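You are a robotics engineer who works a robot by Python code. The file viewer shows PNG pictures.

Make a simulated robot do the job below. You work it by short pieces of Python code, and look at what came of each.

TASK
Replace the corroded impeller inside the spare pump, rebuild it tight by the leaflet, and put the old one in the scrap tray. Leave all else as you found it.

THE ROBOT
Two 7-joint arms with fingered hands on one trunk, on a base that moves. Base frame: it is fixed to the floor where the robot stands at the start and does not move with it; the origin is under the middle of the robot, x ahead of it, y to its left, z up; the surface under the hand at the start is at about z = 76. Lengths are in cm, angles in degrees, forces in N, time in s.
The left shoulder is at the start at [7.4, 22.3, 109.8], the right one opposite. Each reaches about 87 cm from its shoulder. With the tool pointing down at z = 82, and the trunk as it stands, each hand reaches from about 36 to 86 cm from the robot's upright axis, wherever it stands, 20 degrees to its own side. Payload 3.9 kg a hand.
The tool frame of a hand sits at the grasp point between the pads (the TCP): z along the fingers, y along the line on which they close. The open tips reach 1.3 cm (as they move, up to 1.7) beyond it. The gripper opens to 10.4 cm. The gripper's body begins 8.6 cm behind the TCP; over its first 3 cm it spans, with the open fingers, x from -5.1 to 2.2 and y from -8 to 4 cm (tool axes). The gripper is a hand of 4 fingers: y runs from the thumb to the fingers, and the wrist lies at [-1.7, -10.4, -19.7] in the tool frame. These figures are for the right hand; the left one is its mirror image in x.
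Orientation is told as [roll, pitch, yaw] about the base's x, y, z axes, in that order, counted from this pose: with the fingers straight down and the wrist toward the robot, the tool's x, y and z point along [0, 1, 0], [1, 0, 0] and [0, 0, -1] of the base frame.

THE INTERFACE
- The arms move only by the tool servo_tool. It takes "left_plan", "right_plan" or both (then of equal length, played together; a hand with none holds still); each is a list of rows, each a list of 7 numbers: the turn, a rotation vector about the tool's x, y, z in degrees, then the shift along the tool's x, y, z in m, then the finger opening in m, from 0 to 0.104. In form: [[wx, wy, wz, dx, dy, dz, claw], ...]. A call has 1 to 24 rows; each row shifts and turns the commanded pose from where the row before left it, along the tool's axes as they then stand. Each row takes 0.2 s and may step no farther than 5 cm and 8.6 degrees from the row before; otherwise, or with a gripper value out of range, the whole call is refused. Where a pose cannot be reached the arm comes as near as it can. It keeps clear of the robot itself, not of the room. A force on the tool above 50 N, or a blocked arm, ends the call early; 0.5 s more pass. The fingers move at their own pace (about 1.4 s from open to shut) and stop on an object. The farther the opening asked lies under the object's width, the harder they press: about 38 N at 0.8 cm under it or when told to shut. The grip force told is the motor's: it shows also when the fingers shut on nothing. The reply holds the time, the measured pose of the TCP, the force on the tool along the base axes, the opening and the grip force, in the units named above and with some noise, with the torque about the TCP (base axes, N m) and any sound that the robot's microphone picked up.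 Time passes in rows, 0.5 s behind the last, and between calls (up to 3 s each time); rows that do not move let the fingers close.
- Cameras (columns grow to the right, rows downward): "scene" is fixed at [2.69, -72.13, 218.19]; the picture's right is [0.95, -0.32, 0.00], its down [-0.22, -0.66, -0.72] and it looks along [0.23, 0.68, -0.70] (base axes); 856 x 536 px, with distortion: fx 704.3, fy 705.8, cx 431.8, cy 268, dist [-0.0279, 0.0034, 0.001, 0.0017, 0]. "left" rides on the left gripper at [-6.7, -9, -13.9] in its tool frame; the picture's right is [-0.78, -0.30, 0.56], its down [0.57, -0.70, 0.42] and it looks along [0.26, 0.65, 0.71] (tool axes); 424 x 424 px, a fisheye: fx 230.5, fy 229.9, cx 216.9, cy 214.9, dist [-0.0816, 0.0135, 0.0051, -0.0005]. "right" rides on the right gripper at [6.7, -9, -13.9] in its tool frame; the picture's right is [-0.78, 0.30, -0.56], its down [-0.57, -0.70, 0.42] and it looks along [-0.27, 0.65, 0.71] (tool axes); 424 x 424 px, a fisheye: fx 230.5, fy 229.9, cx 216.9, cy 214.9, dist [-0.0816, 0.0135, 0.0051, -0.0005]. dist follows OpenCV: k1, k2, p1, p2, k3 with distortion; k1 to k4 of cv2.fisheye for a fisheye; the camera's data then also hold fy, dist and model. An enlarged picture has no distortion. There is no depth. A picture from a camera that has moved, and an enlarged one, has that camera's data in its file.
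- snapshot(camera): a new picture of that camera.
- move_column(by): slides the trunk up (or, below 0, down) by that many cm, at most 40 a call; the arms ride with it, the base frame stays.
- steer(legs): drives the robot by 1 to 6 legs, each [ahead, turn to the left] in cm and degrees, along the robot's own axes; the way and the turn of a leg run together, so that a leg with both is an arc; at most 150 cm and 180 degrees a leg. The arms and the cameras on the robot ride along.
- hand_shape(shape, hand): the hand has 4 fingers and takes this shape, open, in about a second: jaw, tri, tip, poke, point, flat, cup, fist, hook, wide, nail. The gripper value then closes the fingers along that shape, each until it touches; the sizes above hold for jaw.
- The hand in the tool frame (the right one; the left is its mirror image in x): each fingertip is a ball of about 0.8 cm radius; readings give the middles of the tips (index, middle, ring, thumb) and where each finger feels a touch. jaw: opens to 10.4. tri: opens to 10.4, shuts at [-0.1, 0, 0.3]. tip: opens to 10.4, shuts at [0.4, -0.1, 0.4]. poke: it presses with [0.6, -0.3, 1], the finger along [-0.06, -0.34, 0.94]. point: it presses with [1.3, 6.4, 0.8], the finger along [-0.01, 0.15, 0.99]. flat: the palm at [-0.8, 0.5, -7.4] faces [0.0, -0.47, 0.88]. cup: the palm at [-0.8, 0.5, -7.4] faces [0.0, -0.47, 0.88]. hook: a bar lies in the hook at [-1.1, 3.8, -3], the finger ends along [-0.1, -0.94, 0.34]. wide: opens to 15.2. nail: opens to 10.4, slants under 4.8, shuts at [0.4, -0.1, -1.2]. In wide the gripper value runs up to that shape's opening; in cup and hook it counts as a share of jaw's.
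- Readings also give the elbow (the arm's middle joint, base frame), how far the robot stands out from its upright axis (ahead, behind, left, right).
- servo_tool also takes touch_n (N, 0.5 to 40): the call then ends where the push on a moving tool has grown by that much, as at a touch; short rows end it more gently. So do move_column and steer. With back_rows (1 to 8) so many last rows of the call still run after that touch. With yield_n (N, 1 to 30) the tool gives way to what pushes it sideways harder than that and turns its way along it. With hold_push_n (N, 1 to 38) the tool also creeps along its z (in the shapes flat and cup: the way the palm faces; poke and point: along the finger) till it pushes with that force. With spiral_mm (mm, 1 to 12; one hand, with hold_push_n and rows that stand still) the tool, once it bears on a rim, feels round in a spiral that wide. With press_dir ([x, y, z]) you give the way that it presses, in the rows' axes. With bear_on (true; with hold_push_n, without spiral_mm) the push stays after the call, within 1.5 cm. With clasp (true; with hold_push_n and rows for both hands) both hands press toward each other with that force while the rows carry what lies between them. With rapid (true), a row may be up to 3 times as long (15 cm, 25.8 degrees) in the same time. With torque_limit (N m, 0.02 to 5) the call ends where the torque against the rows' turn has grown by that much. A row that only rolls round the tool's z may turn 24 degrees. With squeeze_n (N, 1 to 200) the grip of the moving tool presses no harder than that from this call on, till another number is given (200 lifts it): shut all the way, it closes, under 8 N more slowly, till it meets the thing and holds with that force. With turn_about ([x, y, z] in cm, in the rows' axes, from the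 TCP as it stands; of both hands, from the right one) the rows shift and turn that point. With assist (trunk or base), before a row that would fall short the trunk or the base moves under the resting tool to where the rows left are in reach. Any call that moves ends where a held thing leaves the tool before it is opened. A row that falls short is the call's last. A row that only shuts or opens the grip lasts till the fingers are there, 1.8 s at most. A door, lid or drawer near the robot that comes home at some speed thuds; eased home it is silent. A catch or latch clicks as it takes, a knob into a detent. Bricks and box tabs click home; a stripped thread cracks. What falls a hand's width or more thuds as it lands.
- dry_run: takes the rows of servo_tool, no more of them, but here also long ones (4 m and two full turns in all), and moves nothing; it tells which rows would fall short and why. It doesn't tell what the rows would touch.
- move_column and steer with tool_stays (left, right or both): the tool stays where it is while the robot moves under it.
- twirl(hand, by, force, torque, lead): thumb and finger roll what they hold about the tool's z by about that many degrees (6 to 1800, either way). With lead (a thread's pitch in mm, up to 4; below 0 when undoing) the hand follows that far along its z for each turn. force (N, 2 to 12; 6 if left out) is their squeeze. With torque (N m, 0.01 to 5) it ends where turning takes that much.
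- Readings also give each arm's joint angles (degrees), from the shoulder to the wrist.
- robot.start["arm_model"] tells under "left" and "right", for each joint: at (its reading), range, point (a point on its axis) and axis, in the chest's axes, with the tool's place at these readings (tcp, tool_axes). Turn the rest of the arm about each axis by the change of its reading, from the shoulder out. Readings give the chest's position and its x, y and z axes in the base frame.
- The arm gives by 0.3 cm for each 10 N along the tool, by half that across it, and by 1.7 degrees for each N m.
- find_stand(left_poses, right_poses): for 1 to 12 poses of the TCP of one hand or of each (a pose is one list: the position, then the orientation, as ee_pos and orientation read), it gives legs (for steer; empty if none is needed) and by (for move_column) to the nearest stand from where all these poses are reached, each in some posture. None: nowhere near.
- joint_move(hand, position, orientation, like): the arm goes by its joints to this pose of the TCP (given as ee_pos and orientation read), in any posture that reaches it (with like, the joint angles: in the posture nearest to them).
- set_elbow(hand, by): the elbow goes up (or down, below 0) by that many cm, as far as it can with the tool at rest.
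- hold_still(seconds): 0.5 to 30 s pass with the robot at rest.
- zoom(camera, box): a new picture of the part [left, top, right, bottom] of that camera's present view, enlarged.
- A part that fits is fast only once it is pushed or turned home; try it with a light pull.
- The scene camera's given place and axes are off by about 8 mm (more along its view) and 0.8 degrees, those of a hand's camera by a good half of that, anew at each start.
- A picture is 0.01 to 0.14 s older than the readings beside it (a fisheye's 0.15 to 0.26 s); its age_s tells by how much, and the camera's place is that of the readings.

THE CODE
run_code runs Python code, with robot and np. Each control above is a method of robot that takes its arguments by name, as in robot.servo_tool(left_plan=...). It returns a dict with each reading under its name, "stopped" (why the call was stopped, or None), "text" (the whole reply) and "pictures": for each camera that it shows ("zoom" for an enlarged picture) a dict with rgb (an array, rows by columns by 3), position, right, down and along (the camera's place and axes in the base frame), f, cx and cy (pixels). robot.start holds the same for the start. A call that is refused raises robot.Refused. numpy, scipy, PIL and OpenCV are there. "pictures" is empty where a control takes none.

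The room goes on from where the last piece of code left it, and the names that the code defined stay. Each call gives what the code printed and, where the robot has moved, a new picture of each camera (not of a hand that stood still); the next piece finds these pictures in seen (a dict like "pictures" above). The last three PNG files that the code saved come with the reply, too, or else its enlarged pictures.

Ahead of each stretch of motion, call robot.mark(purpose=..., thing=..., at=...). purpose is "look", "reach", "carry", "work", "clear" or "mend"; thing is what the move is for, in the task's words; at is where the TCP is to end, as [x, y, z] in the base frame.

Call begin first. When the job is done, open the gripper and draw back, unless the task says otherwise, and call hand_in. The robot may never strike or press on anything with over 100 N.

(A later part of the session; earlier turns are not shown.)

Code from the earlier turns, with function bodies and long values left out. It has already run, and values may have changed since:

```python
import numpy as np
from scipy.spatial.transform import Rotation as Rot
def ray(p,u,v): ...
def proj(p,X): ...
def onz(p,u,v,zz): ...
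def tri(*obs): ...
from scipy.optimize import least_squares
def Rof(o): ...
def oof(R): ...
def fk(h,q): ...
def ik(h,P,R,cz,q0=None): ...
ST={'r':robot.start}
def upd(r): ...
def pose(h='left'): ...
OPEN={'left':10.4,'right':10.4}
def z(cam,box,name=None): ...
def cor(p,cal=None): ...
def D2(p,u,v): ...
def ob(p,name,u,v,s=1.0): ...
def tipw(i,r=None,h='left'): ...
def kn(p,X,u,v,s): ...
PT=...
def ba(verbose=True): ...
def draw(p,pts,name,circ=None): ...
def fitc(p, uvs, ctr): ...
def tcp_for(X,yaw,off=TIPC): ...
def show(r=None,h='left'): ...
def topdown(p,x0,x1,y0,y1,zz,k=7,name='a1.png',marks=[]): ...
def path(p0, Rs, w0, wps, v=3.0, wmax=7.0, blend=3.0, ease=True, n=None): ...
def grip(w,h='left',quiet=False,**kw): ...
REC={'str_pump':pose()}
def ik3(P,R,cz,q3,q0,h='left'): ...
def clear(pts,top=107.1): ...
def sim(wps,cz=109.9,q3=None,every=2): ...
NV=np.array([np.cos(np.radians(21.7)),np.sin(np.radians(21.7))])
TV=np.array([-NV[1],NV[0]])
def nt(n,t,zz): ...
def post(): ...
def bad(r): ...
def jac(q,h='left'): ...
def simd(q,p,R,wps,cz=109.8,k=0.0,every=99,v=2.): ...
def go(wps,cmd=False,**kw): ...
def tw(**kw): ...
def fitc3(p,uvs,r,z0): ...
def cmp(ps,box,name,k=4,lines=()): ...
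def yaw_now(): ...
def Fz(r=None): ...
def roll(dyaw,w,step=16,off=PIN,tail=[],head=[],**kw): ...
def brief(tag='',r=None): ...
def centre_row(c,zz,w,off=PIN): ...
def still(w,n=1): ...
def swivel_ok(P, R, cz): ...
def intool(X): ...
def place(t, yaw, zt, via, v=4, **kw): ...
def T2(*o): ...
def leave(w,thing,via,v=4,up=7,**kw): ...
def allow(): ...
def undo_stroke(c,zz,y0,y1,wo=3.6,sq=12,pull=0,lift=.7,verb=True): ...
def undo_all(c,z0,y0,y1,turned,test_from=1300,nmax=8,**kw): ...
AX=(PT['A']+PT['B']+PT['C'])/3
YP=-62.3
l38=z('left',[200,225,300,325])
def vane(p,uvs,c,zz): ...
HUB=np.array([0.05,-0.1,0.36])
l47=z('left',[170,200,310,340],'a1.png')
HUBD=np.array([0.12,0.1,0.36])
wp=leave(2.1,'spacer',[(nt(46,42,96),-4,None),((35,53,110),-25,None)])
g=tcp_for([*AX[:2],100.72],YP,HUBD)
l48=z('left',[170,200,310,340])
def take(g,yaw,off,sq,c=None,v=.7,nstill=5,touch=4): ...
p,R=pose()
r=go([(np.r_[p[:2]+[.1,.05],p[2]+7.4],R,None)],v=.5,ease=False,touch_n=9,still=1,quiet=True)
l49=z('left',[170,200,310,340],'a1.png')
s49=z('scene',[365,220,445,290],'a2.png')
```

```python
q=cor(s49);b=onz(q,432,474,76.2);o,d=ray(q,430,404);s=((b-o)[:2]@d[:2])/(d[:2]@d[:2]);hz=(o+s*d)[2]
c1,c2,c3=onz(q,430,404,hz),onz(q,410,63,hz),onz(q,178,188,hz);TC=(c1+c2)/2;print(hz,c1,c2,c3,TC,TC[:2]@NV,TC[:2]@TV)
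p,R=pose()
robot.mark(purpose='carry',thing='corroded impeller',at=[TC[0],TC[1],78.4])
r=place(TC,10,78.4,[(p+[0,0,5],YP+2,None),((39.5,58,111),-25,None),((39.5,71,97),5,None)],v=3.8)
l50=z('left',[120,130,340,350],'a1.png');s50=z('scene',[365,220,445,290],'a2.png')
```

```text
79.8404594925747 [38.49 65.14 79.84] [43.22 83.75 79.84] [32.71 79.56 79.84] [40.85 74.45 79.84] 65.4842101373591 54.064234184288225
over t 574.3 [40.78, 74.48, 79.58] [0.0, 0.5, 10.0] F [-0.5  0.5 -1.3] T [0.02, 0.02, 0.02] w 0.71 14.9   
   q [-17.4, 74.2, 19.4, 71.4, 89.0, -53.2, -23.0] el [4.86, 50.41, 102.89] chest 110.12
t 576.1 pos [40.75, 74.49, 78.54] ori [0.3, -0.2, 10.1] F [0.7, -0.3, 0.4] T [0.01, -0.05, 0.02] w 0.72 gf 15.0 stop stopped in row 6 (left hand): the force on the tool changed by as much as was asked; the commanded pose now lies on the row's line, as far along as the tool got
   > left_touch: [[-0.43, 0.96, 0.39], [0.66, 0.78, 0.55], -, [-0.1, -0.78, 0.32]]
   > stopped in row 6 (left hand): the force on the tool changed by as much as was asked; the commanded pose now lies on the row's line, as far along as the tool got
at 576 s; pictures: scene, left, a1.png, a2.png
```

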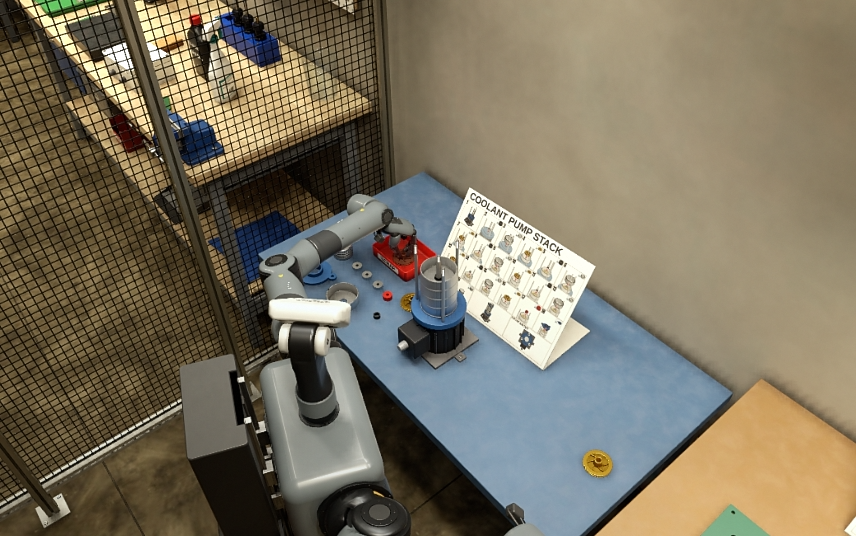

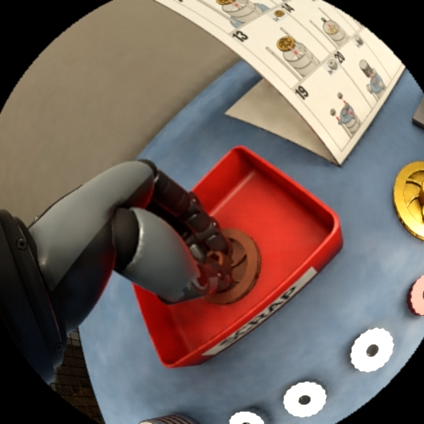

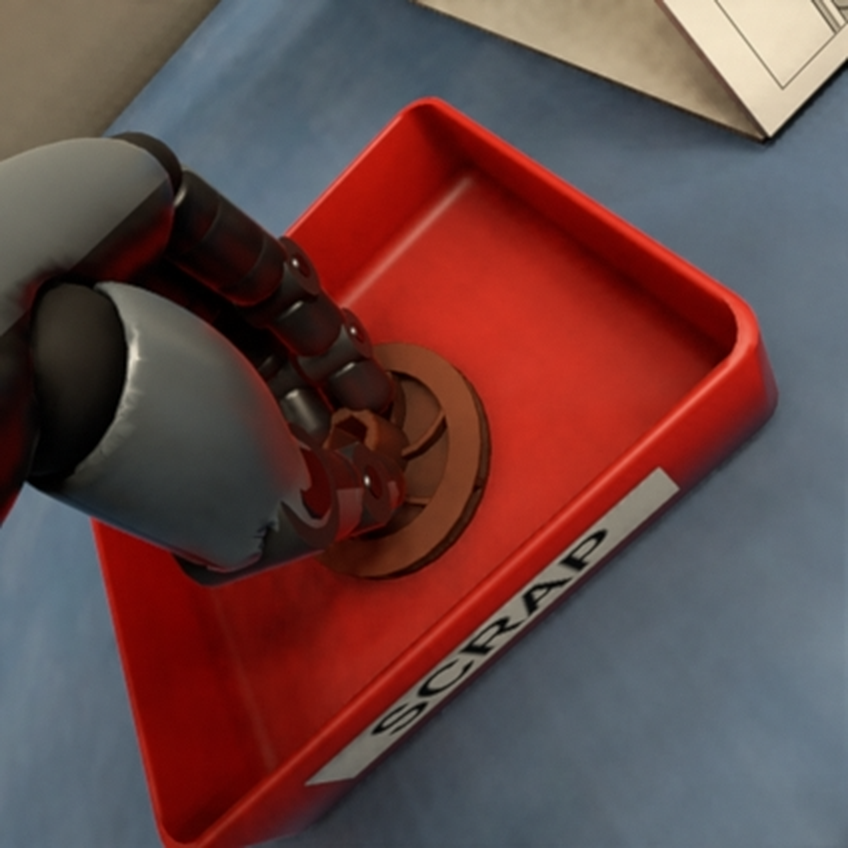

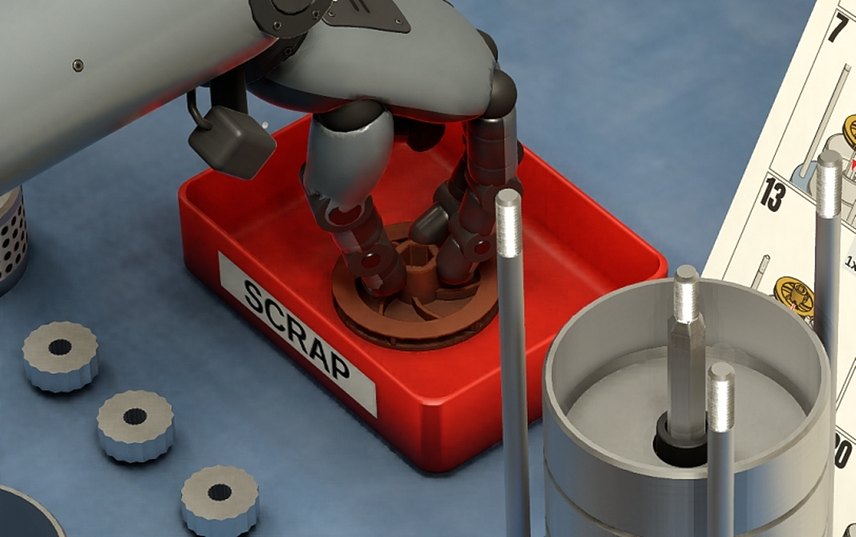

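```python
sN=z('scene',[575,445,625,485],'a1.png')
q0=ST['r']['left_joint angles'];p0,R0_=pose()
for dz in (0,12,18,24):
  for yw in (-35,-15):
    cz=110+dz;print('trunk +',dz,'yaw',yw)
    st=p0+[0,0,dz]
    out=[(np.r_[st[:2],max(st[2]+3,100)],10,None),((40,55,112),-10,None),((44,35,113),yw,None),((57,5,104),yw,None),((63,-4,88),yw,None),((63,-4,78),yw,None)]
    for k in (0.0,.01):
        q,p,R=simd(q0,st,R0_,out,cz=cz,k=k,v=2.5)
        simd(q,p,R,[((63,-4,88),yw,None),((57,5,105),yw,None),((45,33,113),-55,None),((40.8,42.5,113),-62,None),((40.8,42.5,101),-62,None)],cz=cz,k=k,v=2.5)
```

```text
trunk + 0 yaw -35
[63. -4. 78.] [-59. 207.  29.  82. 112.   5.  55.] m -60 2 el [ 31.  12. 121.] minclear 20.4 minmargin -60
[ 41.  42. 101.] [-42.  91.  59. 110. 129. -81. -49.] m 24 1 el [  3.  51. 114.] minclear 13.7 minmargin -53
[63. -4. 78.] [-60. 205.  33.  81. 123.   1.  41.] m -58 2 el [ 31.  13. 121.] minclear 19.5 minmargin -58
[ 41.  42. 101.] [-25.  84.  47. 112. 123. -88. -44.] m 27 6 el [  4.  51. 109.] minclear 13.1 minmargin -54
trunk + 0 yaw -15
[63. -4. 78.] [-71. 192.  48.  84.  64. -24.  97.] m -45 2 el [ 33.  20. 119.] minclear 20.0 minmargin -45
[ 41.  43. 101.] [-41.  90.  58. 110. 129. -81. -49.] m 25 1 el [  3.  51. 114.] minclear 13.7 minmargin -43
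[63. -4. 78.] [-63. 199.  37.  84.  64. -15. 109.] m -52 2 el [ 32.  16. 121.] minclear 20.1 minmargin -52
[ 41.  43. 101.] [-20.  81.  45. 112. 120. -90. -43.] m 25 6 el [  5.  51. 108.] minclear 12.8 minmargin -52
trunk + 12 yaw -35
[63. -4. 78.] [-95. 198.  51.  62.  54.  -9.  77.] m -51 2 el [ 34.  21. 119.] minclear 19.7 minmargin -51
[ 41.  42. 101.] [-41.  88.  40. 114. 123. -67. -57.] m 25 1 el [  2.  51. 124.] minclear 13.9 minmargin -48
[63. -4. 78.] [-78. 220.  18.  63. 126.  10.  47.] m -73 2 el [ 31.  10. 123.] minclear 22.2 minmargin -73
[ 41.  42. 101.] [-31.  81.  35. 115. 116. -74. -53.] m 29 4 el [  2.  51. 120.] minclear 13.9 minmargin -71
trunk + 12 yaw -15
[63. -4. 78.] [-93. 200.  49.  64.  49. -23. 102.] m -53 2 el [ 34.  19. 120.] minclear 21.3 minmargin -53
[ 41.  42. 101.] [-40.  87.  39. 114. 122. -68. -57.] m 26 1 el [  2.  51. 123.] minclear 13.9 minmargin -51
[63. -4. 78.] [-90. 202.  45.  64.  49. -20. 107.] m -55 2 el [ 34.  18. 121.] minclear 22.4 minmargin -55
[ 41.  42. 101.] [-25.  75.  33. 116. 111. -79. -51.] m 28 4 el [  2.  50. 116.] minclear 13.9 minmargin -52
trunk + 18 yaw -35
[63. -4. 78.] [-104.  208.   44.   44.   63.   -3.   72.] m -61 2 el [ 32.  17. 120.] minclear 22.2 minmargin -61
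[ 41.  42. 101.] [-41.  93.  29. 112. 126. -57. -64.] m 25 1 el [  4.  51. 131.] minclear 13.9 minmargin -55
[63. -4. 78.] [ 44.  15. -66.  61.  32. -37.  29.] m 38 2 el [ 29.  24. 109.] minclear 8.9 minmargin 8
[ 41.  42. 101.] [-19.  63.  25. 115.  99. -82. -53.] m 29 4 el [  3.  49. 116.] minclear 8.7 minmargin 13
trunk + 18 yaw -15
[63. -4. 78.] [-103.  209.   45.   47.   50.  -18.  101.] m -62 2 el [ 32.  17. 120.] minclear 23.4 minmargin -62
[ 41.  43. 101.] [-26.  75.  24. 114. 109. -71. -56.] m 30 4 el [  2.  50. 122.] minclear 13.9 minmargin -58
[63. -4. 78.] [-102.  209.   42.   47.   50.  -17.  104.] m -62 2 el [ 32.  16. 120.] minclear 23.3 minmargin -62
[ 41.  43. 101.] [-32. 142. -28. 109.  30.  47.  42.] m 5 2 el [ 16.  42. 147.] minclear 13.9 minmargin -58
trunk + 24 yaw -35
[63. -4. 78.] [-102.  219.   25.   41.  137.    4.   18.] m -72 2 el [ 30.  12. 125.] minclear 22.5 minmargin -82
[ 41.  42. 101.] [-26.  82.  11. 110. 113. -59. -63.] m 34 4 el [  4.  51. 131.] minclear 13.9 minmargin -67
[63. -4. 78.] [ 44.   4. -65.  40.  34. -27.  21.] m 27 2 el [ 29.  19. 114.] minclear 12.4 minmargin 9
[ 41.  42. 101.] [-21.  66.  16. 111.  99. -72. -59.] m 33 4 el [  2.  49. 123.] minclear 12.2 minmargin 14
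trunk + 24 yaw -15
[63. -4. 78.] [-127.  210.   91.    2.   78.  -33.   20.] m -63 2 el [ 27.  17. 119.] minclear 14.6 minmargin -72
[ 41.  42. 101.] [-102.  200.  115.  -66.  126. -102. -131.] m -68 4 el [ 33.  19. 130.] minclear 13.9 minmargin -111
[63. -4. 78.] [ 43.   2. -69.  39.  12. -33.  60.] m 25 2 el [ 28.  18. 113.] minclear 12.5 minmargin 5
[ 41.  42. 101.] [-20.  63.  16. 112.  97. -74. -59.] m 32 4 el [  2.  48. 122.] minclear 12.4 minmargin 12
at 576 s; pictures: a1.png
```

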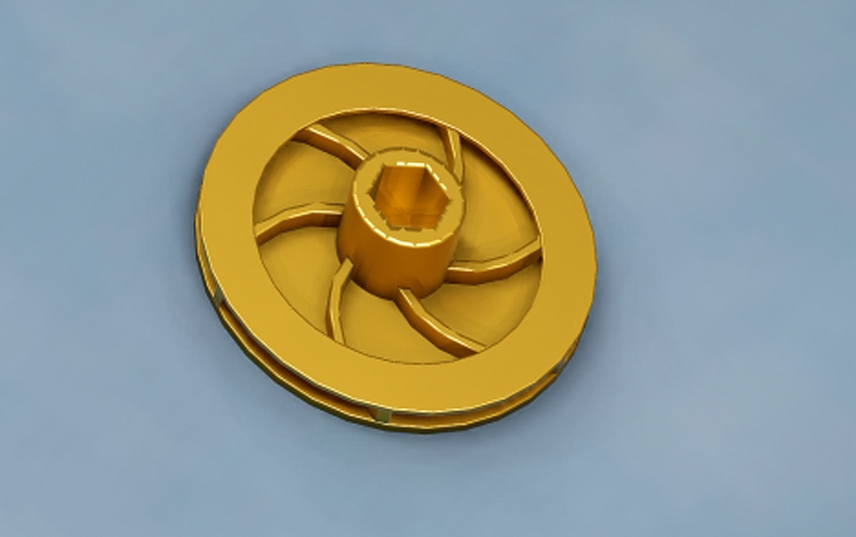

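```python
def elb(q,by):
    q=np.array(q,float);p0,R0,pts=fk('left',q);z0=pts[3][2]
    for i in range(400):
        pp,RR,J=jac(q);n=np.linalg.svd(J)[2][-1]
        dz=fk('left',q+n*.01)[2][3][2]-fk('left',q)[2][3][2]
        e=np.r_[p0-pp,Rot.from_matrix(R0@RR.T).as_rotvec()*30]
        q=q+n*np.sign(dz*by)*1.0+np.linalg.pinv(J)@e
        if abs(fk('left',q)[2][3][2]-z0)>=abs(by): break
    return q
for dz,eb in ((22,0),(22,-5),(22,-9),(26,0),(26,-6)):
    cz=110+dz;yw=-38;print('trunk +',dz,'elbow',eb)
    st=p0+[0,0,dz];q1=elb(q0,eb) if eb else q0
    out=[((41,62,110),-5,None),((43,42,110.5),-25,None),((50,20,107),yw,None),((61,-1,92),yw,None),((63,-4,86),yw,None),((63,-4,78),yw,None)]
    for k in (0.0,.005,.015):
        q,p,R=simd(q1,st,R0_,out,cz=cz,k=k,v=2.5)
        simd(q,p,R,[((63,-4,88),yw,None),((54,12,106),yw,None),((45,33,113),-55,None),((40.8,42.5,113),-62,None),((40.8,42.5,101),-62,None)],cz=cz,k=k,v=2.5)
```

```text
trunk + 22 elbow 0
[63. -4. 78.] [ 47.  10. -71.  49.  39. -28.  23.] m 33 2 el [ 30.  22. 113.] minclear 11.2 minmargin 8
[ 41.  43. 101.] [ 20. 112. -48. 110. 148. -43. -82.] m 16 5 el [  9.  50. 142.] minclear 11.3 minmargin 8
[63. -4. 78.] [ 44.   9. -65.  48.  36. -30.  18.] m 32 2 el [ 29.  21. 112.] minclear 10.6 minmargin 9
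[ 41.  43. 101.] [-23.  70.  18. 113. 103. -71. -58.] m 31 4 el [  2.  50. 123.] minclear 10.7 minmargin 13
[63. -4. 78.] [ 43.   7. -61.  48.  35. -31.  15.] m 30 2 el [ 28.  21. 112.] minclear 10.5 minmargin 10
[ 41.  43. 101.] [-18.  60.  20. 113.  95. -80. -57.] m 31 4 el [  2.  48. 119.] minclear 10.7 minmargin 14
trunk + 22 elbow -5
[63. -4. 78.] [ 42.   6. -58.  47.  33. -32.  13.] m 29 2 el [ 28.  20. 111.] minclear 10.5 minmargin 10
[ 41.  43. 101.] [-18.  59.  20. 113.  95. -80. -56.] m 31 4 el [  3.  48. 118.] minclear 10.7 minmargin 14
[63. -4. 78.] [ 41.   6. -57.  47.  33. -33.  12.] m 29 2 el [ 28.  20. 111.] minclear 10.6 minmargin 10
[ 41.  43. 101.] [-17.  57.  21. 113.  93. -83. -56.] m 31 4 el [  3.  47. 117.] minclear 10.8 minmargin 14
[63. -4. 78.] [ 41.   6. -56.  47.  32. -33.  12.] m 29 2 el [ 28.  20. 111.] minclear 10.6 minmargin 10
[ 41.  43. 101.] [-16.  54.  22. 113.  91. -85. -56.] m 30 6 el [  3.  46. 116.] minclear 10.9 minmargin 14
trunk + 22 elbow -9
[63. -4. 78.] [ 38.   1. -45.  46.  27. -35.   4.] m 24 2 el [ 27.  19. 110.] minclear 11.9 minmargin 11
[ 41.  43. 101.] [ -9.  40.  26. 114.  80. -99. -57.] m 16 6 el [  5.  42. 111.] minclear 12.2 minmargin 8
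[63. -4. 78.] [ 38.   2. -46.  46.  28. -35.   5.] m 25 2 el [ 27.  19. 110.] minclear 11.7 minmargin 11
[ 41.  43. 101.] [-11.  43.  25. 114.  82. -96. -57.] m 19 6 el [  5.  43. 112.] minclear 12.0 minmargin 11
[63. -4. 78.] [ 39.   3. -48.  46.  29. -35.   6.] m 26 2 el [ 27.  19. 110.] minclear 11.5 minmargin 11
[ 41.  43. 101.] [-13.  47.  24. 113.  85. -92. -56.] m 23 6 el [  4.  44. 113.] minclear 11.7 minmargin 14
trunk + 26 elbow 0
[63. -4. 78.] [ 48.  -2. -66.  26.  49. -21.   5.] m 21 2 el [ 29.  15. 117.] minclear 12.7 minmargin 11
[ 41.  43. 101.] [ -0. 105. -29. 107. 141. -42. -80.] m 23 5 el [ 10.  51. 142.] minclear 13.1 minmargin 4
[63. -4. 78.] [ 47.  -3. -64.  26.  48. -21.   4.] m 20 2 el [ 29.  15. 117.] minclear 12.7 minmargin 12
[ 41.  43. 101.] [-22.  73.  10. 109. 105. -63. -62.] m 35 4 el [  3.  50. 128.] minclear 12.9 minmargin 15
[63. -4. 78.] [ 47.  -3. -61.  25.  46. -22.   2.] m 20 2 el [ 29.  15. 117.] minclear 12.6 minmargin 12
[ 41.  43. 101.] [-19.  62.  14. 110.  95. -73. -60.] m 34 4 el [  2.  48. 123.] minclear 12.9 minmargin 15
trunk + 26 elbow -6
[63. -4. 78.] [ 46.  -5. -53.  23.  43. -23.  -2.] m 18 2 el [ 28.  14. 117.] minclear 12.9 minmargin 12
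[ 41.  43. 101.] [-16.  53.  17. 110.  88. -82. -60.] m 33 6 el [  3.  46. 119.] minclear 13.3 minmargin 15
[63. -4. 78.] [ 46.  -5. -53.  23.  43. -23.  -2.] m 18 2 el [ 28.  14. 117.] minclear 12.9 minmargin 12
[ 41.  43. 101.] [-16.  53.  17. 110.  88. -81. -60.] m 34 6 el [  3.  46. 119.] minclear 13.3 minmargin 15
[63. -4. 78.] [ 46.  -5. -53.  23.  43. -23.  -2.] m 18 2 el [ 28.  14. 117.] minclear 12.9 minmargin 12
[ 41.  43. 101.] [-16.  53.  17. 110.  88. -81. -60.] m 34 4 el [  3.  46. 120.] minclear 13.4 minmargin 15
at 576 s; pictures: none, as the robot has not moved
```

```python
uv=[(306,128),(453,129),(542,246),(480,351),(337,344),(257,233)]
c0=onz(cor(sN),398,236,77.0);v=vane(sN,uv,c0,77.0);v=vane(sN,uv,v[3],77.0);print(v)
hx=[(383,166),(425,166),(449,199),(433,231),(392,230),(367,196)]
h=vane(sN,hx,onz(cor(sN),408,198,78.2),78.2);print('hex',h)
hx1=[(418,331),(452,356),(449,398),(409,422)]
print('hex imp1',vane(l38,hx1,onz(cor(l38),*D2(l38,414,378),104.1),104.1))
NEWC=v[3].copy();YN=YP+(v[0]-23.5);YN=(YN+68)%60-68;print(NEWC,YN)
p,R=pose()
robot.mark(purpose='clear',thing='corroded impeller',at=(p+[0,0,26]).tolist())
upd(robot.servo_tool(left_plan=still(3.0,2)+[[0,0,0,0,0,-.015,.03],[0,0,0,0,0,-.025,.03]]));OPEN['left']=3.0
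r=upd(robot.move_column(by=22));brief('column');post()
r=upd(robot.set_elbow(hand='left',by=-5));brief('elbow');post()
s51=z('scene',[365,220,445,290],'a2.png')
```

```text
(np.float64(38.98542568165614), array([41. , 39.2, 38. , 38.1, 38.2, 39.4]), array([2.4 , 2.46, 2.44, 2.36, 2.38, 2.32]), array([62.82, -4.32, 77.  ]))
hex (np.float64(39.27805244015374), array([39.4, 39. , 40. , 38.5, 40.2, 38.4]), array([0.68, 0.72, 0.68, 0.7 , 0.7 , 0.68]), array([62.85, -4.29, 78.2 ]))
hex imp1 (np.float64(27.19950166942819), array([26.2, 26.6, 31.6, 24.4]), array([0.66, 0.63, 0.61, 0.6 ]), array([ 40.43,  42.53, 104.1 ]))
[62.82 -4.32 77.  ] -46.81457431834386
column t 581.3 [40.92, 74.53, 104.46] [0.3, -0.1, 10.1] F [ 0.6  0.  -0.8] T [0.02, 0.03, 0.01] w 2.92 0.0   
   q [-20.2, 76.3, 22.7, 73.3, 90.3, -54.2, -21.6] el [4.04, 50.6, 126.24] chest 132.06
elbow t 582.1 [40.94, 74.53, 104.5] [0.2, -0.2, 10.1] F [ 0.9 -0.1  0.2] T [-0.02, 0.03, -0.04] w 2.92 0.0   
   q [-11.2, 65.0, 30.7, 73.4, 75.0, -64.9, -23.4] el [5.6, 49.33, 121.47] chest 132.29
at 582 s; pictures: scene, right, left, a2.png
```

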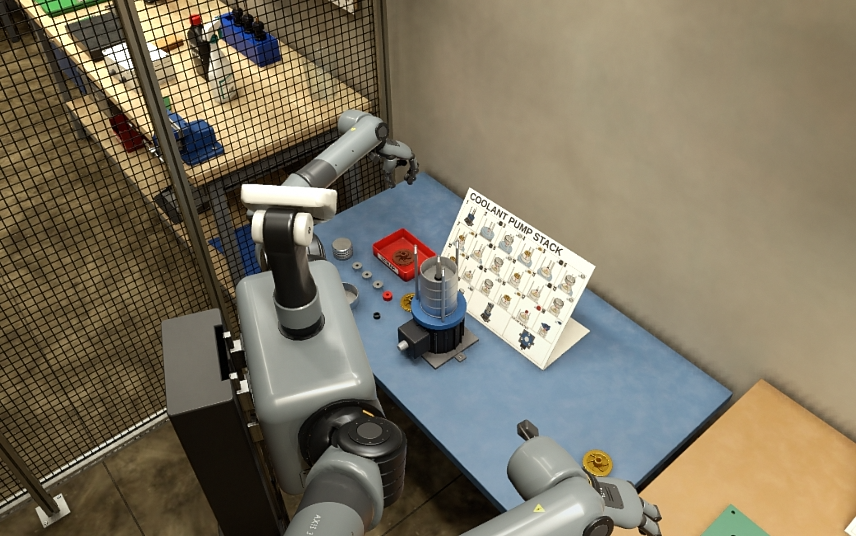

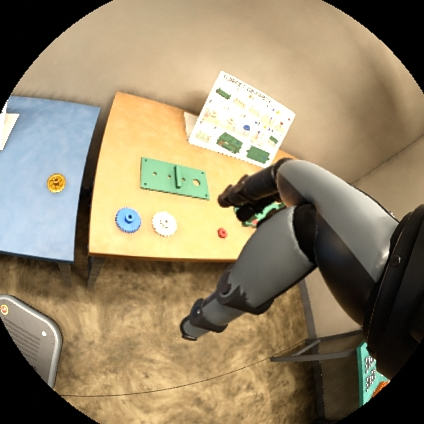

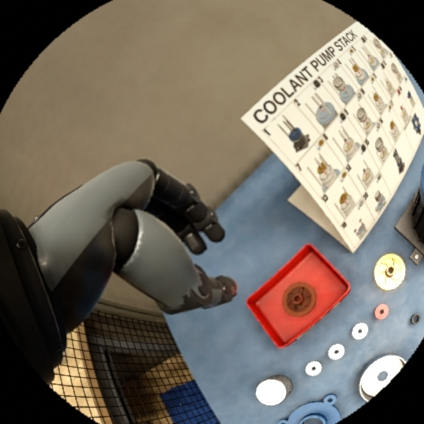

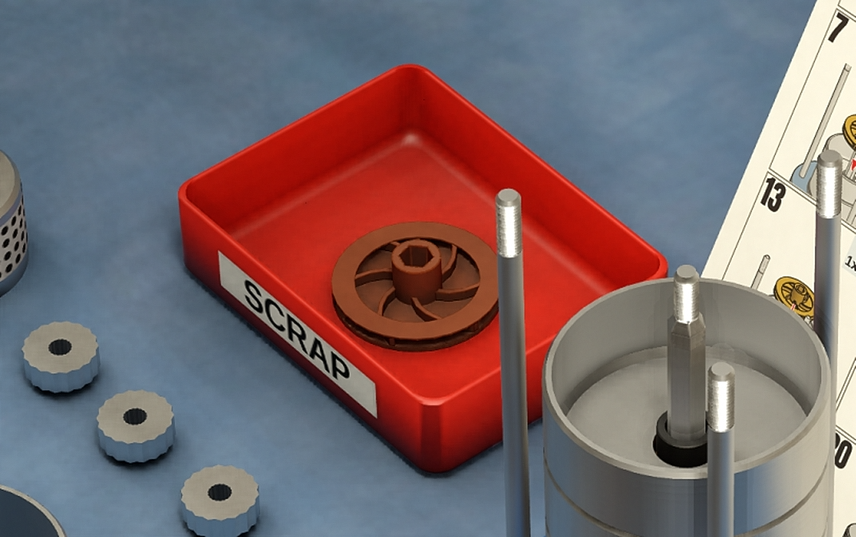

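```python
YN=YP+39.1-21.7
gN=tcp_for([*NEWC[:2],77.75],YN,HUB)
w1=[((41,62,110),-5,None),((43,42,111),-25,None),((49,22,108),-38,None)];w2=[((60.5,0,93),YN,None),(gN+[0,0,8],YN,None),(gN+[0,0,3.5],YN,None)]
for k in (0,.01):
    q,p,R=simd(ST['r']['left_joint angles'],*pose(),w1,cz=132.2,k=k);simd(q,p,R,w2+[(gN,YN,None)],cz=132.2,k=k,every=5)
robot.mark(purpose='reach',thing='new impeller',at=gN.tolist())
r=go(w1,v=3.6,blend=6);post()
```

```text
[ 49.  22. 108.] [  7.  65. -12. 133.  63. -67.  10.] m 11 4 el [ 13.  48. 120.] minclear 18.0 minmargin 10
[ 53.  14. 103.] [ 21.  53. -31. 123.  50. -66.  13.] m 21 4 el [ 19.  44. 116.] minclear 13.1 minmargin 12
[57.  7. 98.] [ 30.  40. -43. 108.  42. -62.  12.] m 36 4 el [ 24.  38. 113.] minclear 10.5 minmargin 12
[61. -0. 92.] [ 37.  26. -50.  88.  39. -55.  10.] m 49 2 el [ 27.  31. 112.] minclear 10.4 minmargin 12
[63. -4. 84.] [ 42.  13. -56.  63.  39. -42.   6.] m 36 2 el [ 29.  24. 112.] minclear 10.4 minmargin 12
[63. -4. 78.] [ 44.   6. -58.  46.  44. -32.  -1.] m 29 2 el [ 29.  20. 112.] minclear 10.4 minmargin 12
[ 49.  22. 108.] [  7.  62. -11. 133.  62. -70.   8.] m 11 4 el [ 13.  47. 118.] minclear 17.4 minmargin 10
[ 53.  14. 103.] [ 20.  51. -30. 123.  49. -67.  12.] m 21 4 el [ 19.  43. 115.] minclear 12.8 minmargin 12
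[57.  7. 98.] [ 29.  39. -42. 108.  42. -63.  12.] m 36 4 el [ 23.  37. 113.] minclear 10.5 minmargin 12
[61. -0. 92.] [ 37.  25. -49.  88.  39. -56.   9.] m 48 2 el [ 27.  30. 112.] minclear 10.5 minmargin 12
[63. -4. 84.] [ 41.  12. -54.  62.  38. -43.   5.] m 35 2 el [ 29.  24. 112.] minclear 10.5 minmargin 12
[63. -4. 78.] [ 43.   5. -56.  45.  43. -32.  -2.] m 28 2 el [ 29.  20. 112.] minclear 10.5 minmargin 12
t 586.1 pos [48.85, 21.76, 108.16] ori [-0.3, 0.2, -38.0] F [-0.6, 0.2, 0.3] T [-0.01, -0.06, 0.02] w 2.92 gf 0.1 stop None
   err [-0.15 -0.24  0.16]
   q [7.5, 64.2, -11.4, 133.7, 63.1, -68.5, 9.7] el [12.65, 47.97, 119.51] chest 132.05
at 586 s; pictures: scene, left
```

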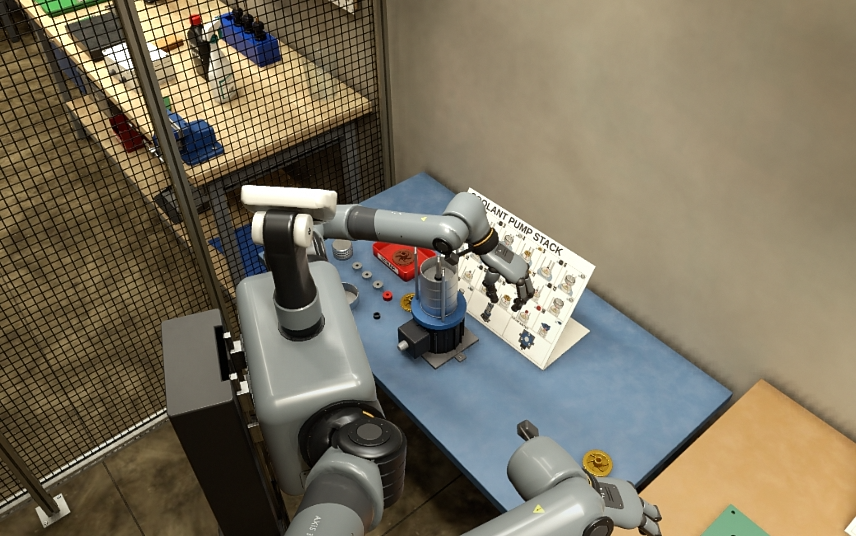

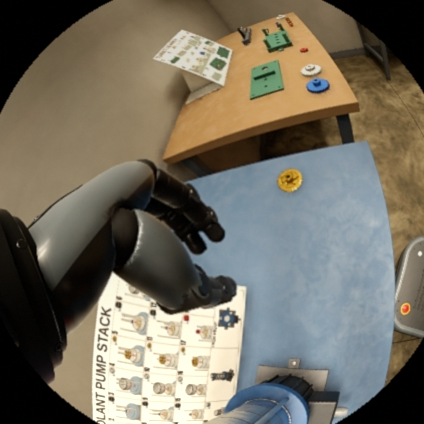

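```python
r=go([((60.5,-1,98),YN,None),(gN+[0,0,9],YN,None),(gN+[0,0,3.5],YN,None)],v=3.5,blend=5);post()
l52=z('left',[180,210,300,330]);draw(l52,[np.r_[NEWC[:2],78.2]],'a1.png',[((*NEWC[:2],77.0),3.35),((*NEWC[:2],78.2),.95)])
```

```text
t 589.6 pos [62.89, -4.25, 81.6] ori [0.2, -0.2, -45.2] F [-0.7, -0.3, 0.7] T [-0.01, 0.0, -0.01] w 2.92 gf 0.1 stop None
   err [ 0.04  0.17 -0.01]
   q [41.9, 10.9, -56.4, 57.2, 39.8, -38.1, 3.7] el [28.72, 22.81, 111.81] chest 132.05
at 590 s; pictures: scene, left, a1.png
```

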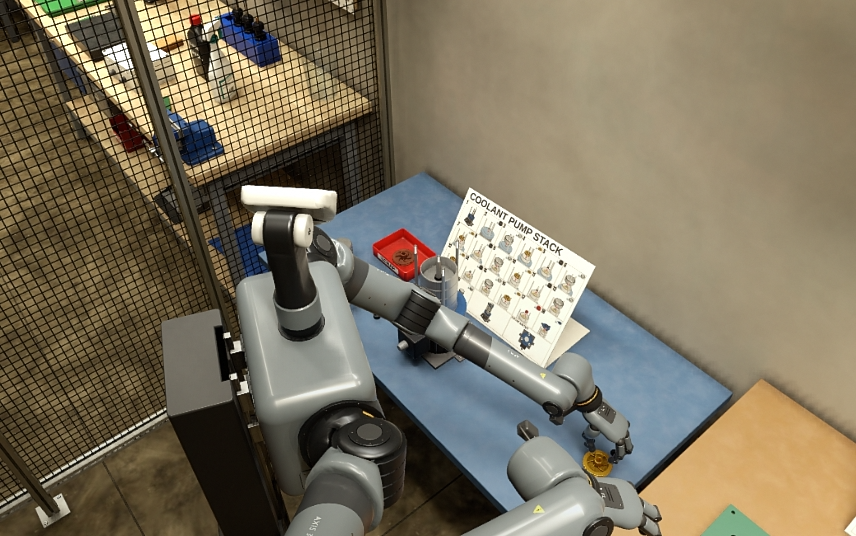

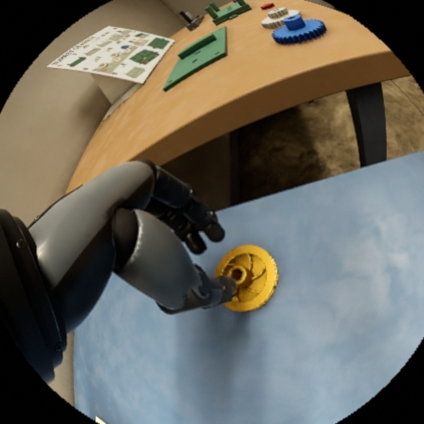

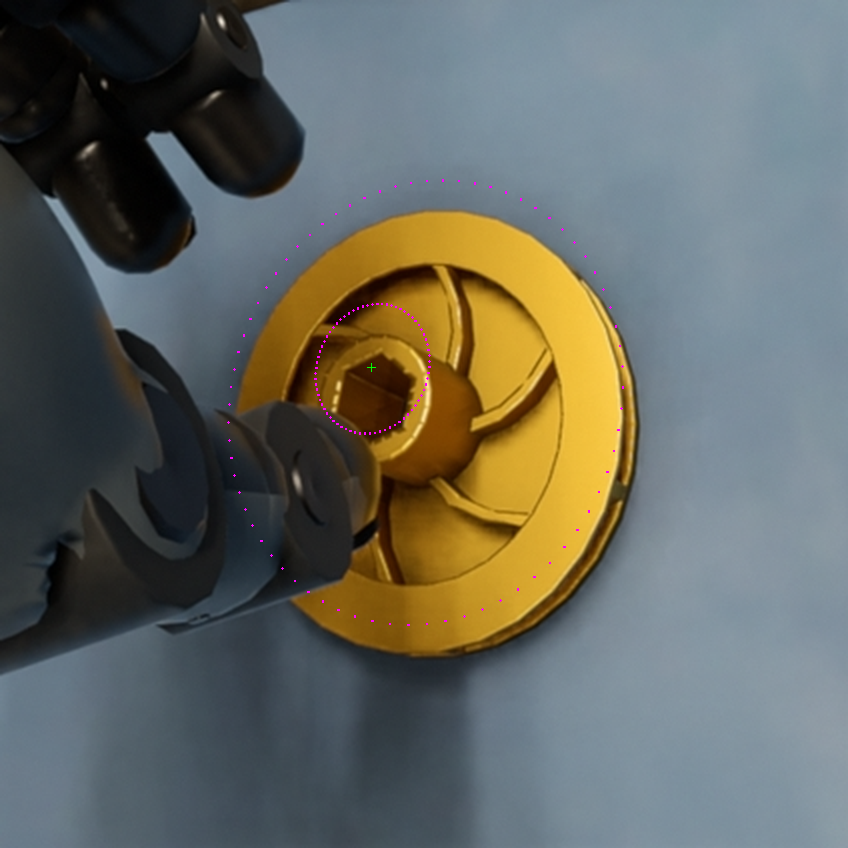

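```python
X,e=T2((l52,375,399),(sN,408,198));print(X,e)
ring=[(240,400),(445,211),(622,400),(420,655),(560,600),(320,258),(560,262)]
c,e=fitc3(l52,ring,3.33,77.0);print('ring',c,e)
H=onz(cor(l52),*D2(l52,375,399),78.1);print('hub',H)
v=vane(l52,[(438,265),(550,354),(527,518),(391,583),(314,330)],H,76.85);print(v)
YN=YP+v[0]-21.7;print(YN)
g=tcp_for([H[0],H[1],77.72],YN,HUB)
robot.mark(purpose='reach',thing='new impeller',at=g.tolist())
ok=take(g,YN,HUB,15,v=.8)
lnew=z('left',[170,200,310,340],'a1.png');REC['new_tab']=pose()
```

```text
[63.13 -3.95 77.44] [0.05, 0.05]
ring [62.74 -3.89 76.73] 0.08
hub [62.65 -3.91 78.1 ]
(np.float64(39.94910052165105), array([40.5, 39.1, 39.4, 40.7, 40. ]), array([2.41, 2.34, 2.32, 2.37, 2.45]), array([62.32, -4.22, 76.85]))
-44.05089947834895
down t 591.4 [62.63, -3.97, 78.11] [0.0, 0.3, -44.1] F [ 0.   0.3 -0.4] T [0.03, 0.0, -0.04] w 2.91 0.0   
    [[-0.89, 2.29, 0.4], [1.09, 2.25, 0.41], [3.05, -0.69, -5.44], [0.06, -2.41, 0.36]] None
grip t 593.0 [62.7, -4.12, 78.0] [-0.2, -0.2, -43.8] F [0.07 0.65 0.64] T [-0.04, -0.04, 0.0] w 0.72 11.1   
    [[-0.82, 1.03, 0.56], [1.02, 0.99, 0.28], [3.09, -0.68, -5.79], [0.09, -1.6, 0.24]] [[-0.51, 0.71, 0.57], [0.69, 0.7, 0.35], None, [0.01, -0.93, 0.3]]
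at 593 s; pictures: scene, left, a1.png
```

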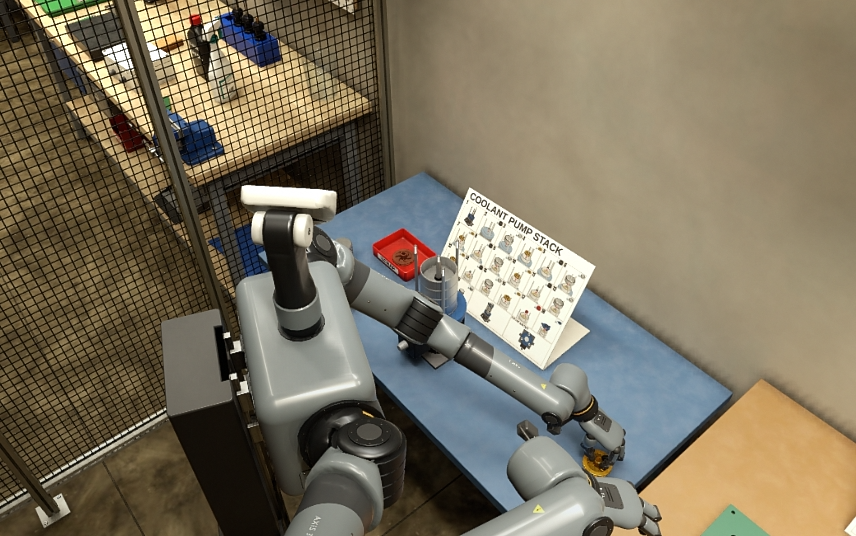

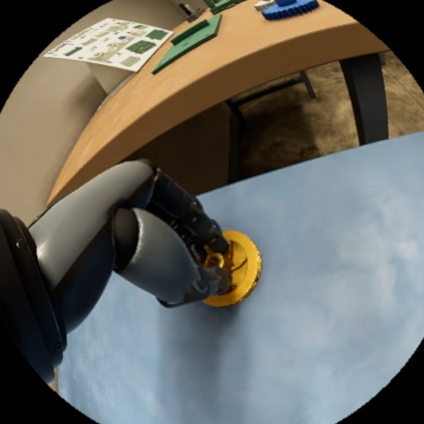

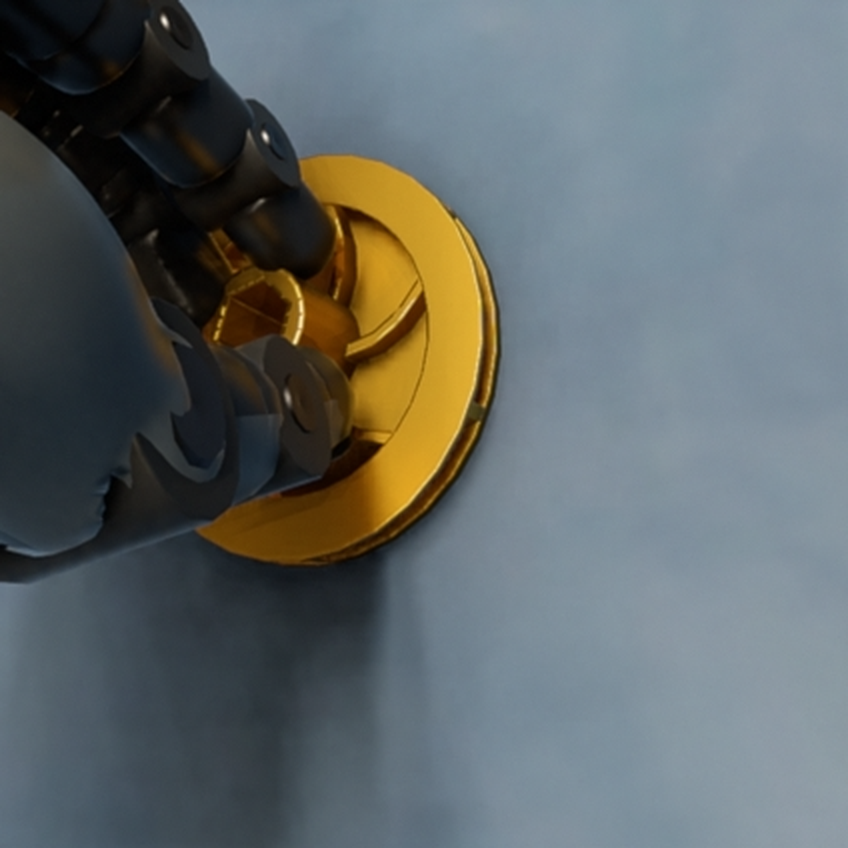

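```python
p,R=pose()
gI=tcp_for([*AX[:2],100.7],YP,np.array([0.12,-0.25,.36]))
robot.mark(purpose='carry',thing='new impeller',at=gI.tolist())
w=[(p+[0,0,9],R,None),((60,0,99),YN,None),((50,21,111),-48,None),((43,37,113.5),-58,None),(np.r_[gI[:2],113],YP,None),(np.r_[gI[:2],108.7],YP,None)]
simd(ST['r']['left_joint angles'],p,R,w,cz=132.1,k=.005,every=8)
r=go(w,v=3.6,blend=5);post();print(r['left_fingertips'],r.get('left_touch'))
l53=z('left',[170,200,310,340],'a1.png');s53=z('scene',[410,225,470,280],'a2.png')
```

```text
[61. -2. 93.] [ 39.  23. -50.  86.  38. -57.  11.] m 46 2 el [ 28.  29. 112.] minclear 12.4 minmargin 32
[ 56.   8. 104.] [ 31.  42. -37. 114.  49. -70.  10.] m 30 4 el [ 24.  39. 115.] minclear 10.9 minmargin 30
[ 50.  21. 110.] [ 14.  62. -11. 130.  72. -73.  -1.] m 14 4 el [ 16.  47. 119.] minclear 10.9 minmargin 14
[ 44.  35. 113.] [ -9.  65.  24. 125.  97. -84. -31.] m 19 4 el [  7.  49. 121.] minclear 10.9 minmargin 14
[ 41.  42. 109.] [-15.  60.  29. 117.  99. -89. -50.] m 26 6 el [  4.  48. 119.] minclear 10.9 minmargin 14
t 598.2 pos [40.86, 42.31, 108.6] ori [0.1, 0.1, -62.1] F [0.7, 0.6, -1.3] T [0.03, 0.04, -0.03] w 0.71 gf 14.8 stop None
   > left_touch: [[-0.29, 0.89, 0.33], [0.62, 0.75, 0.5], -, [0.05, -0.85, 0.29]]
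   err [ 0.05  0.04 -0.1 ]
   q [-16.5, 61.7, 29.2, 116.9, 99.4, -87.9, -49.9] el [3.24, 48.43, 120.12] chest 132.06
[[-0.82, 1.03, 0.56], [1.06, 1.0, 0.36], [3.02, -0.42, -6.44], [-0.04, -1.54, 0.28]] [[-0.29, 0.89, 0.33], [0.62, 0.75, 0.5], None, [0.05, -0.85, 0.29]]
at 598 s; pictures: scene, left, a1.png, a2.png
```

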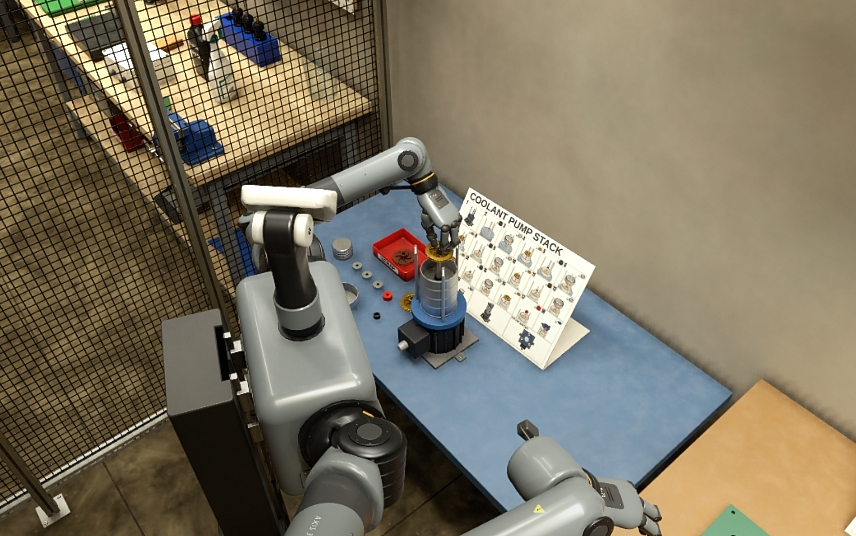

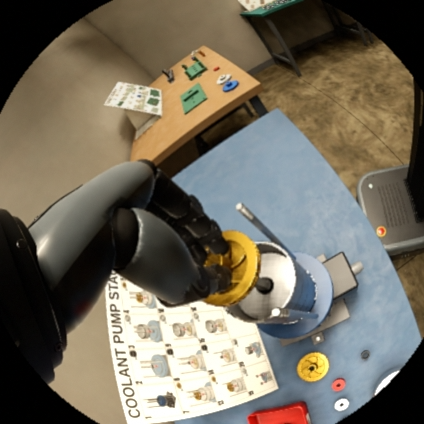

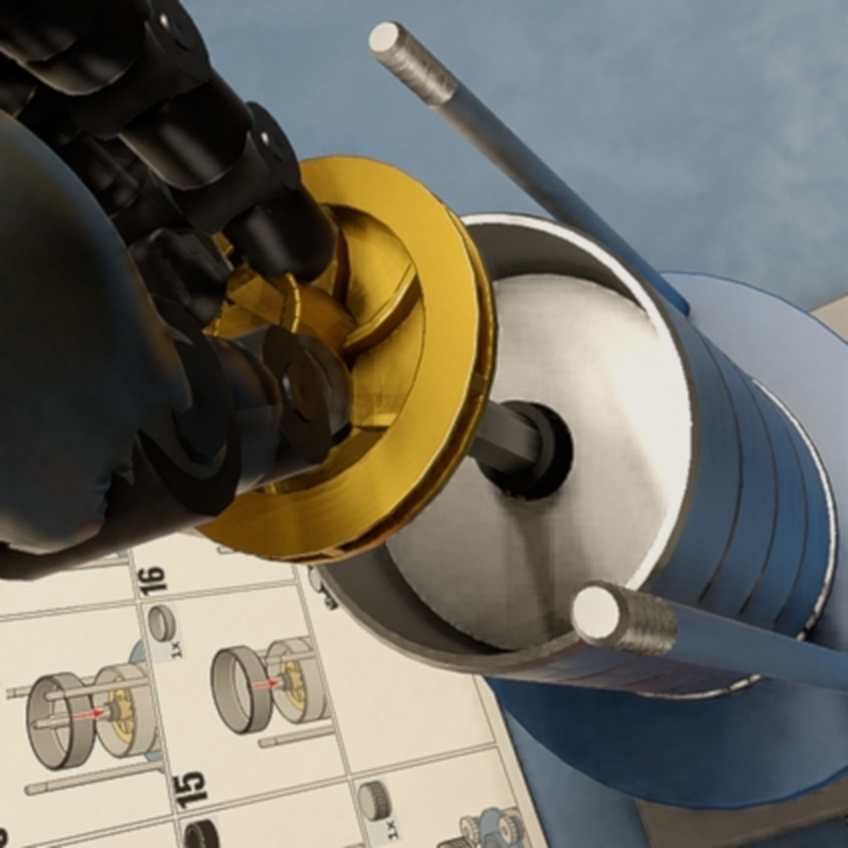

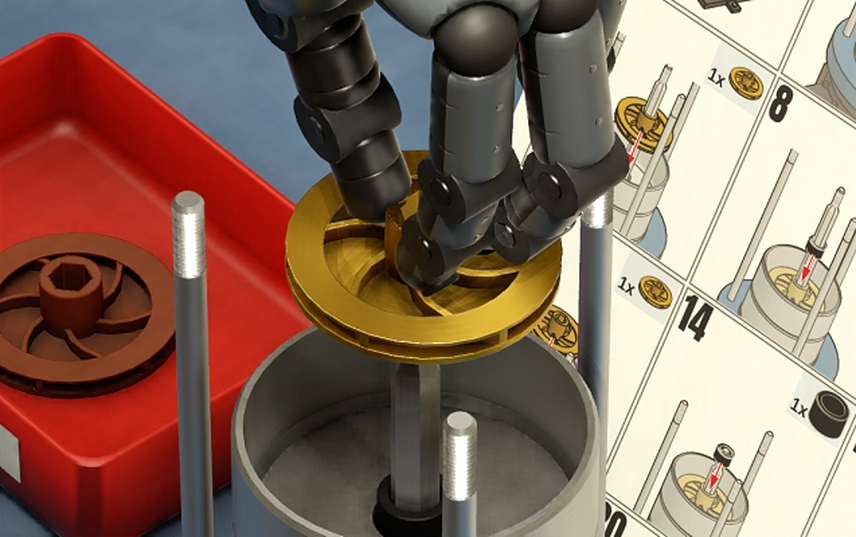

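```python
def anchor(p,obs):
    # shift a picture's camera so that known pump points land where they are seen
    q=cor(p);A=[];b=[]
    for n,u,v in obs:
        o,d=ray(q,*D2(p,u,v));M=np.eye(3)-np.outer(d,d);A.append(M/.03);b.append(M@(PT[n]-o)/.03)
    A.append(np.eye(3)/.12);b.append(np.zeros(3))
    t=np.linalg.lstsq(np.vstack(A),np.concatenate(b),rcond=None)[0];q['position']=q['position']+t
    return q,t
def fitcirc(views,r,c0,free_r=False):
    def f(x):
        n=np.array([x[3],x[4],1.]);n/=np.linalg.norm(n);out=[]
        for q,uvs in views:
            for u,v in uvs:
                o,d=ray(q,*D2(q,u,v));X=o+d*((x[:3]-o)@n)/(d@n);out.append(np.linalg.norm(X-x[:3])-x[5])
        return np.r_[out,(x[5]-r)*(.05 if free_r else 3),x[3]*.1,x[4]*.1]
    s=least_squares(f,np.r_[c0,0,0,r]);x=s.x
    print('centre',x[:3],'off axis',x[:2]-AX[:2],'lean deg',np.degrees(x[3:5]),'r',round(x[5],2),'res',np.abs(s.fun).max().round(3));return x
def vq(q,uvs,c,zz):
    P=np.array([onz(q,*D2(q,u,v),zz) for u,v in uvs]);d=P[:,:2]-np.array(c)[:2];return (np.degrees(np.arctan2(d[:,1],d[:,0]))%60).round(1),np.linalg.norm(d,axis=1).round(2)
q53,t=anchor(l53,[('C',385,39),('A',596,613)]);print(t)
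x=fitcirc([(q53,[(330,156),(400,174),(450,218),(478,310),(467,400),(430,480),(380,530),(300,558),(240,549),(200,530)]),(cor(s53),[(286,250),(300,205),(330,177),(405,151),(561,250),(540,303),(490,335),(425,346),(350,331),(305,297)])],3.33,np.r_[AX[:2],107.3],True)
print(vq(q53,[(414,267),(390,426)],x,x[2]-.1),vq(cor(s53),[(329,229),(352,297),(445,314)],x,x[2]-.1))
q49,t=anchor(l49,[('C',374,9),('A',583,585)]);print(t)
xo=fitcirc([(q49,[(330,146),(400,161),(450,203),(482,300),(471,390),(432,470),(380,523),(310,551),(245,542),(200,517)]),(cor(s49),[(582,229),(596,195),(625,172),(797,235),(780,275),(740,300),(690,307),(630,294),(595,265)])],3.33,np.r_[AX[:2],107.3],True)
print(vq(q49,[(419,258),(392,413)],xo,xo[2]-.1))
```

```text
[ 0.07 -0.2   0.21]
centre [ 41.05  42.47 107.38] off axis [ 0.25 -0.08] lean deg [-0.31 -2.08] r 3.31 res 0.072
(array([29. , 22.9]), array([2.35, 2.22])) (array([23.5, 25.1, 23.5]), array([2.41, 2.38, 2.29]))
[ 0.08 -0.03 -0.22]
centre [ 40.92  42.73 107.12] off axis [0.12 0.18] lean deg [2.5  0.23] r 3.3 res 0.104
(array([28.2, 25. ]), array([2.4, 2.2]))
at 598 s; pictures: none, as the robot has not moved
```

```python
p,R=pose();robot.mark(purpose='work',thing='slide the new impeller onto the shaft',at=[40.68,42.38,101.0])
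t=p+[-.2,.06,0];yw=YP-1.5
r=go([(t+[0,0,-.4],yw,None),(np.r_[t[:2],104.6],yw,None)],v=.35,blend=.2,ease=False,touch_n=4,still=2,quiet=True);brief('in');print(r['left_fingertips'],r.get('left_touch'))
l54=z('left',[170,200,310,340],'a1.png');s54=z('scene',[410,230,470,285],'a2.png')
```

```text
in t 601.1 [40.6, 42.43, 104.6] [-0.1, -0.3, -64.0] F [-0.2  -0.6  -0.38] T [-0.03, -0.01, -0.04] w 0.72 14.8   
[[-0.82, 1.03, 0.56], [1.08, 1.09, 0.35], [3.02, -0.42, -6.44], [0.0, -1.36, 0.3]] [[-0.29, 0.84, 0.44], [0.67, 0.77, 0.51], None, [0.03, -0.89, 0.24]]
at 601 s; pictures: scene, left, a1.png, a2.png
```

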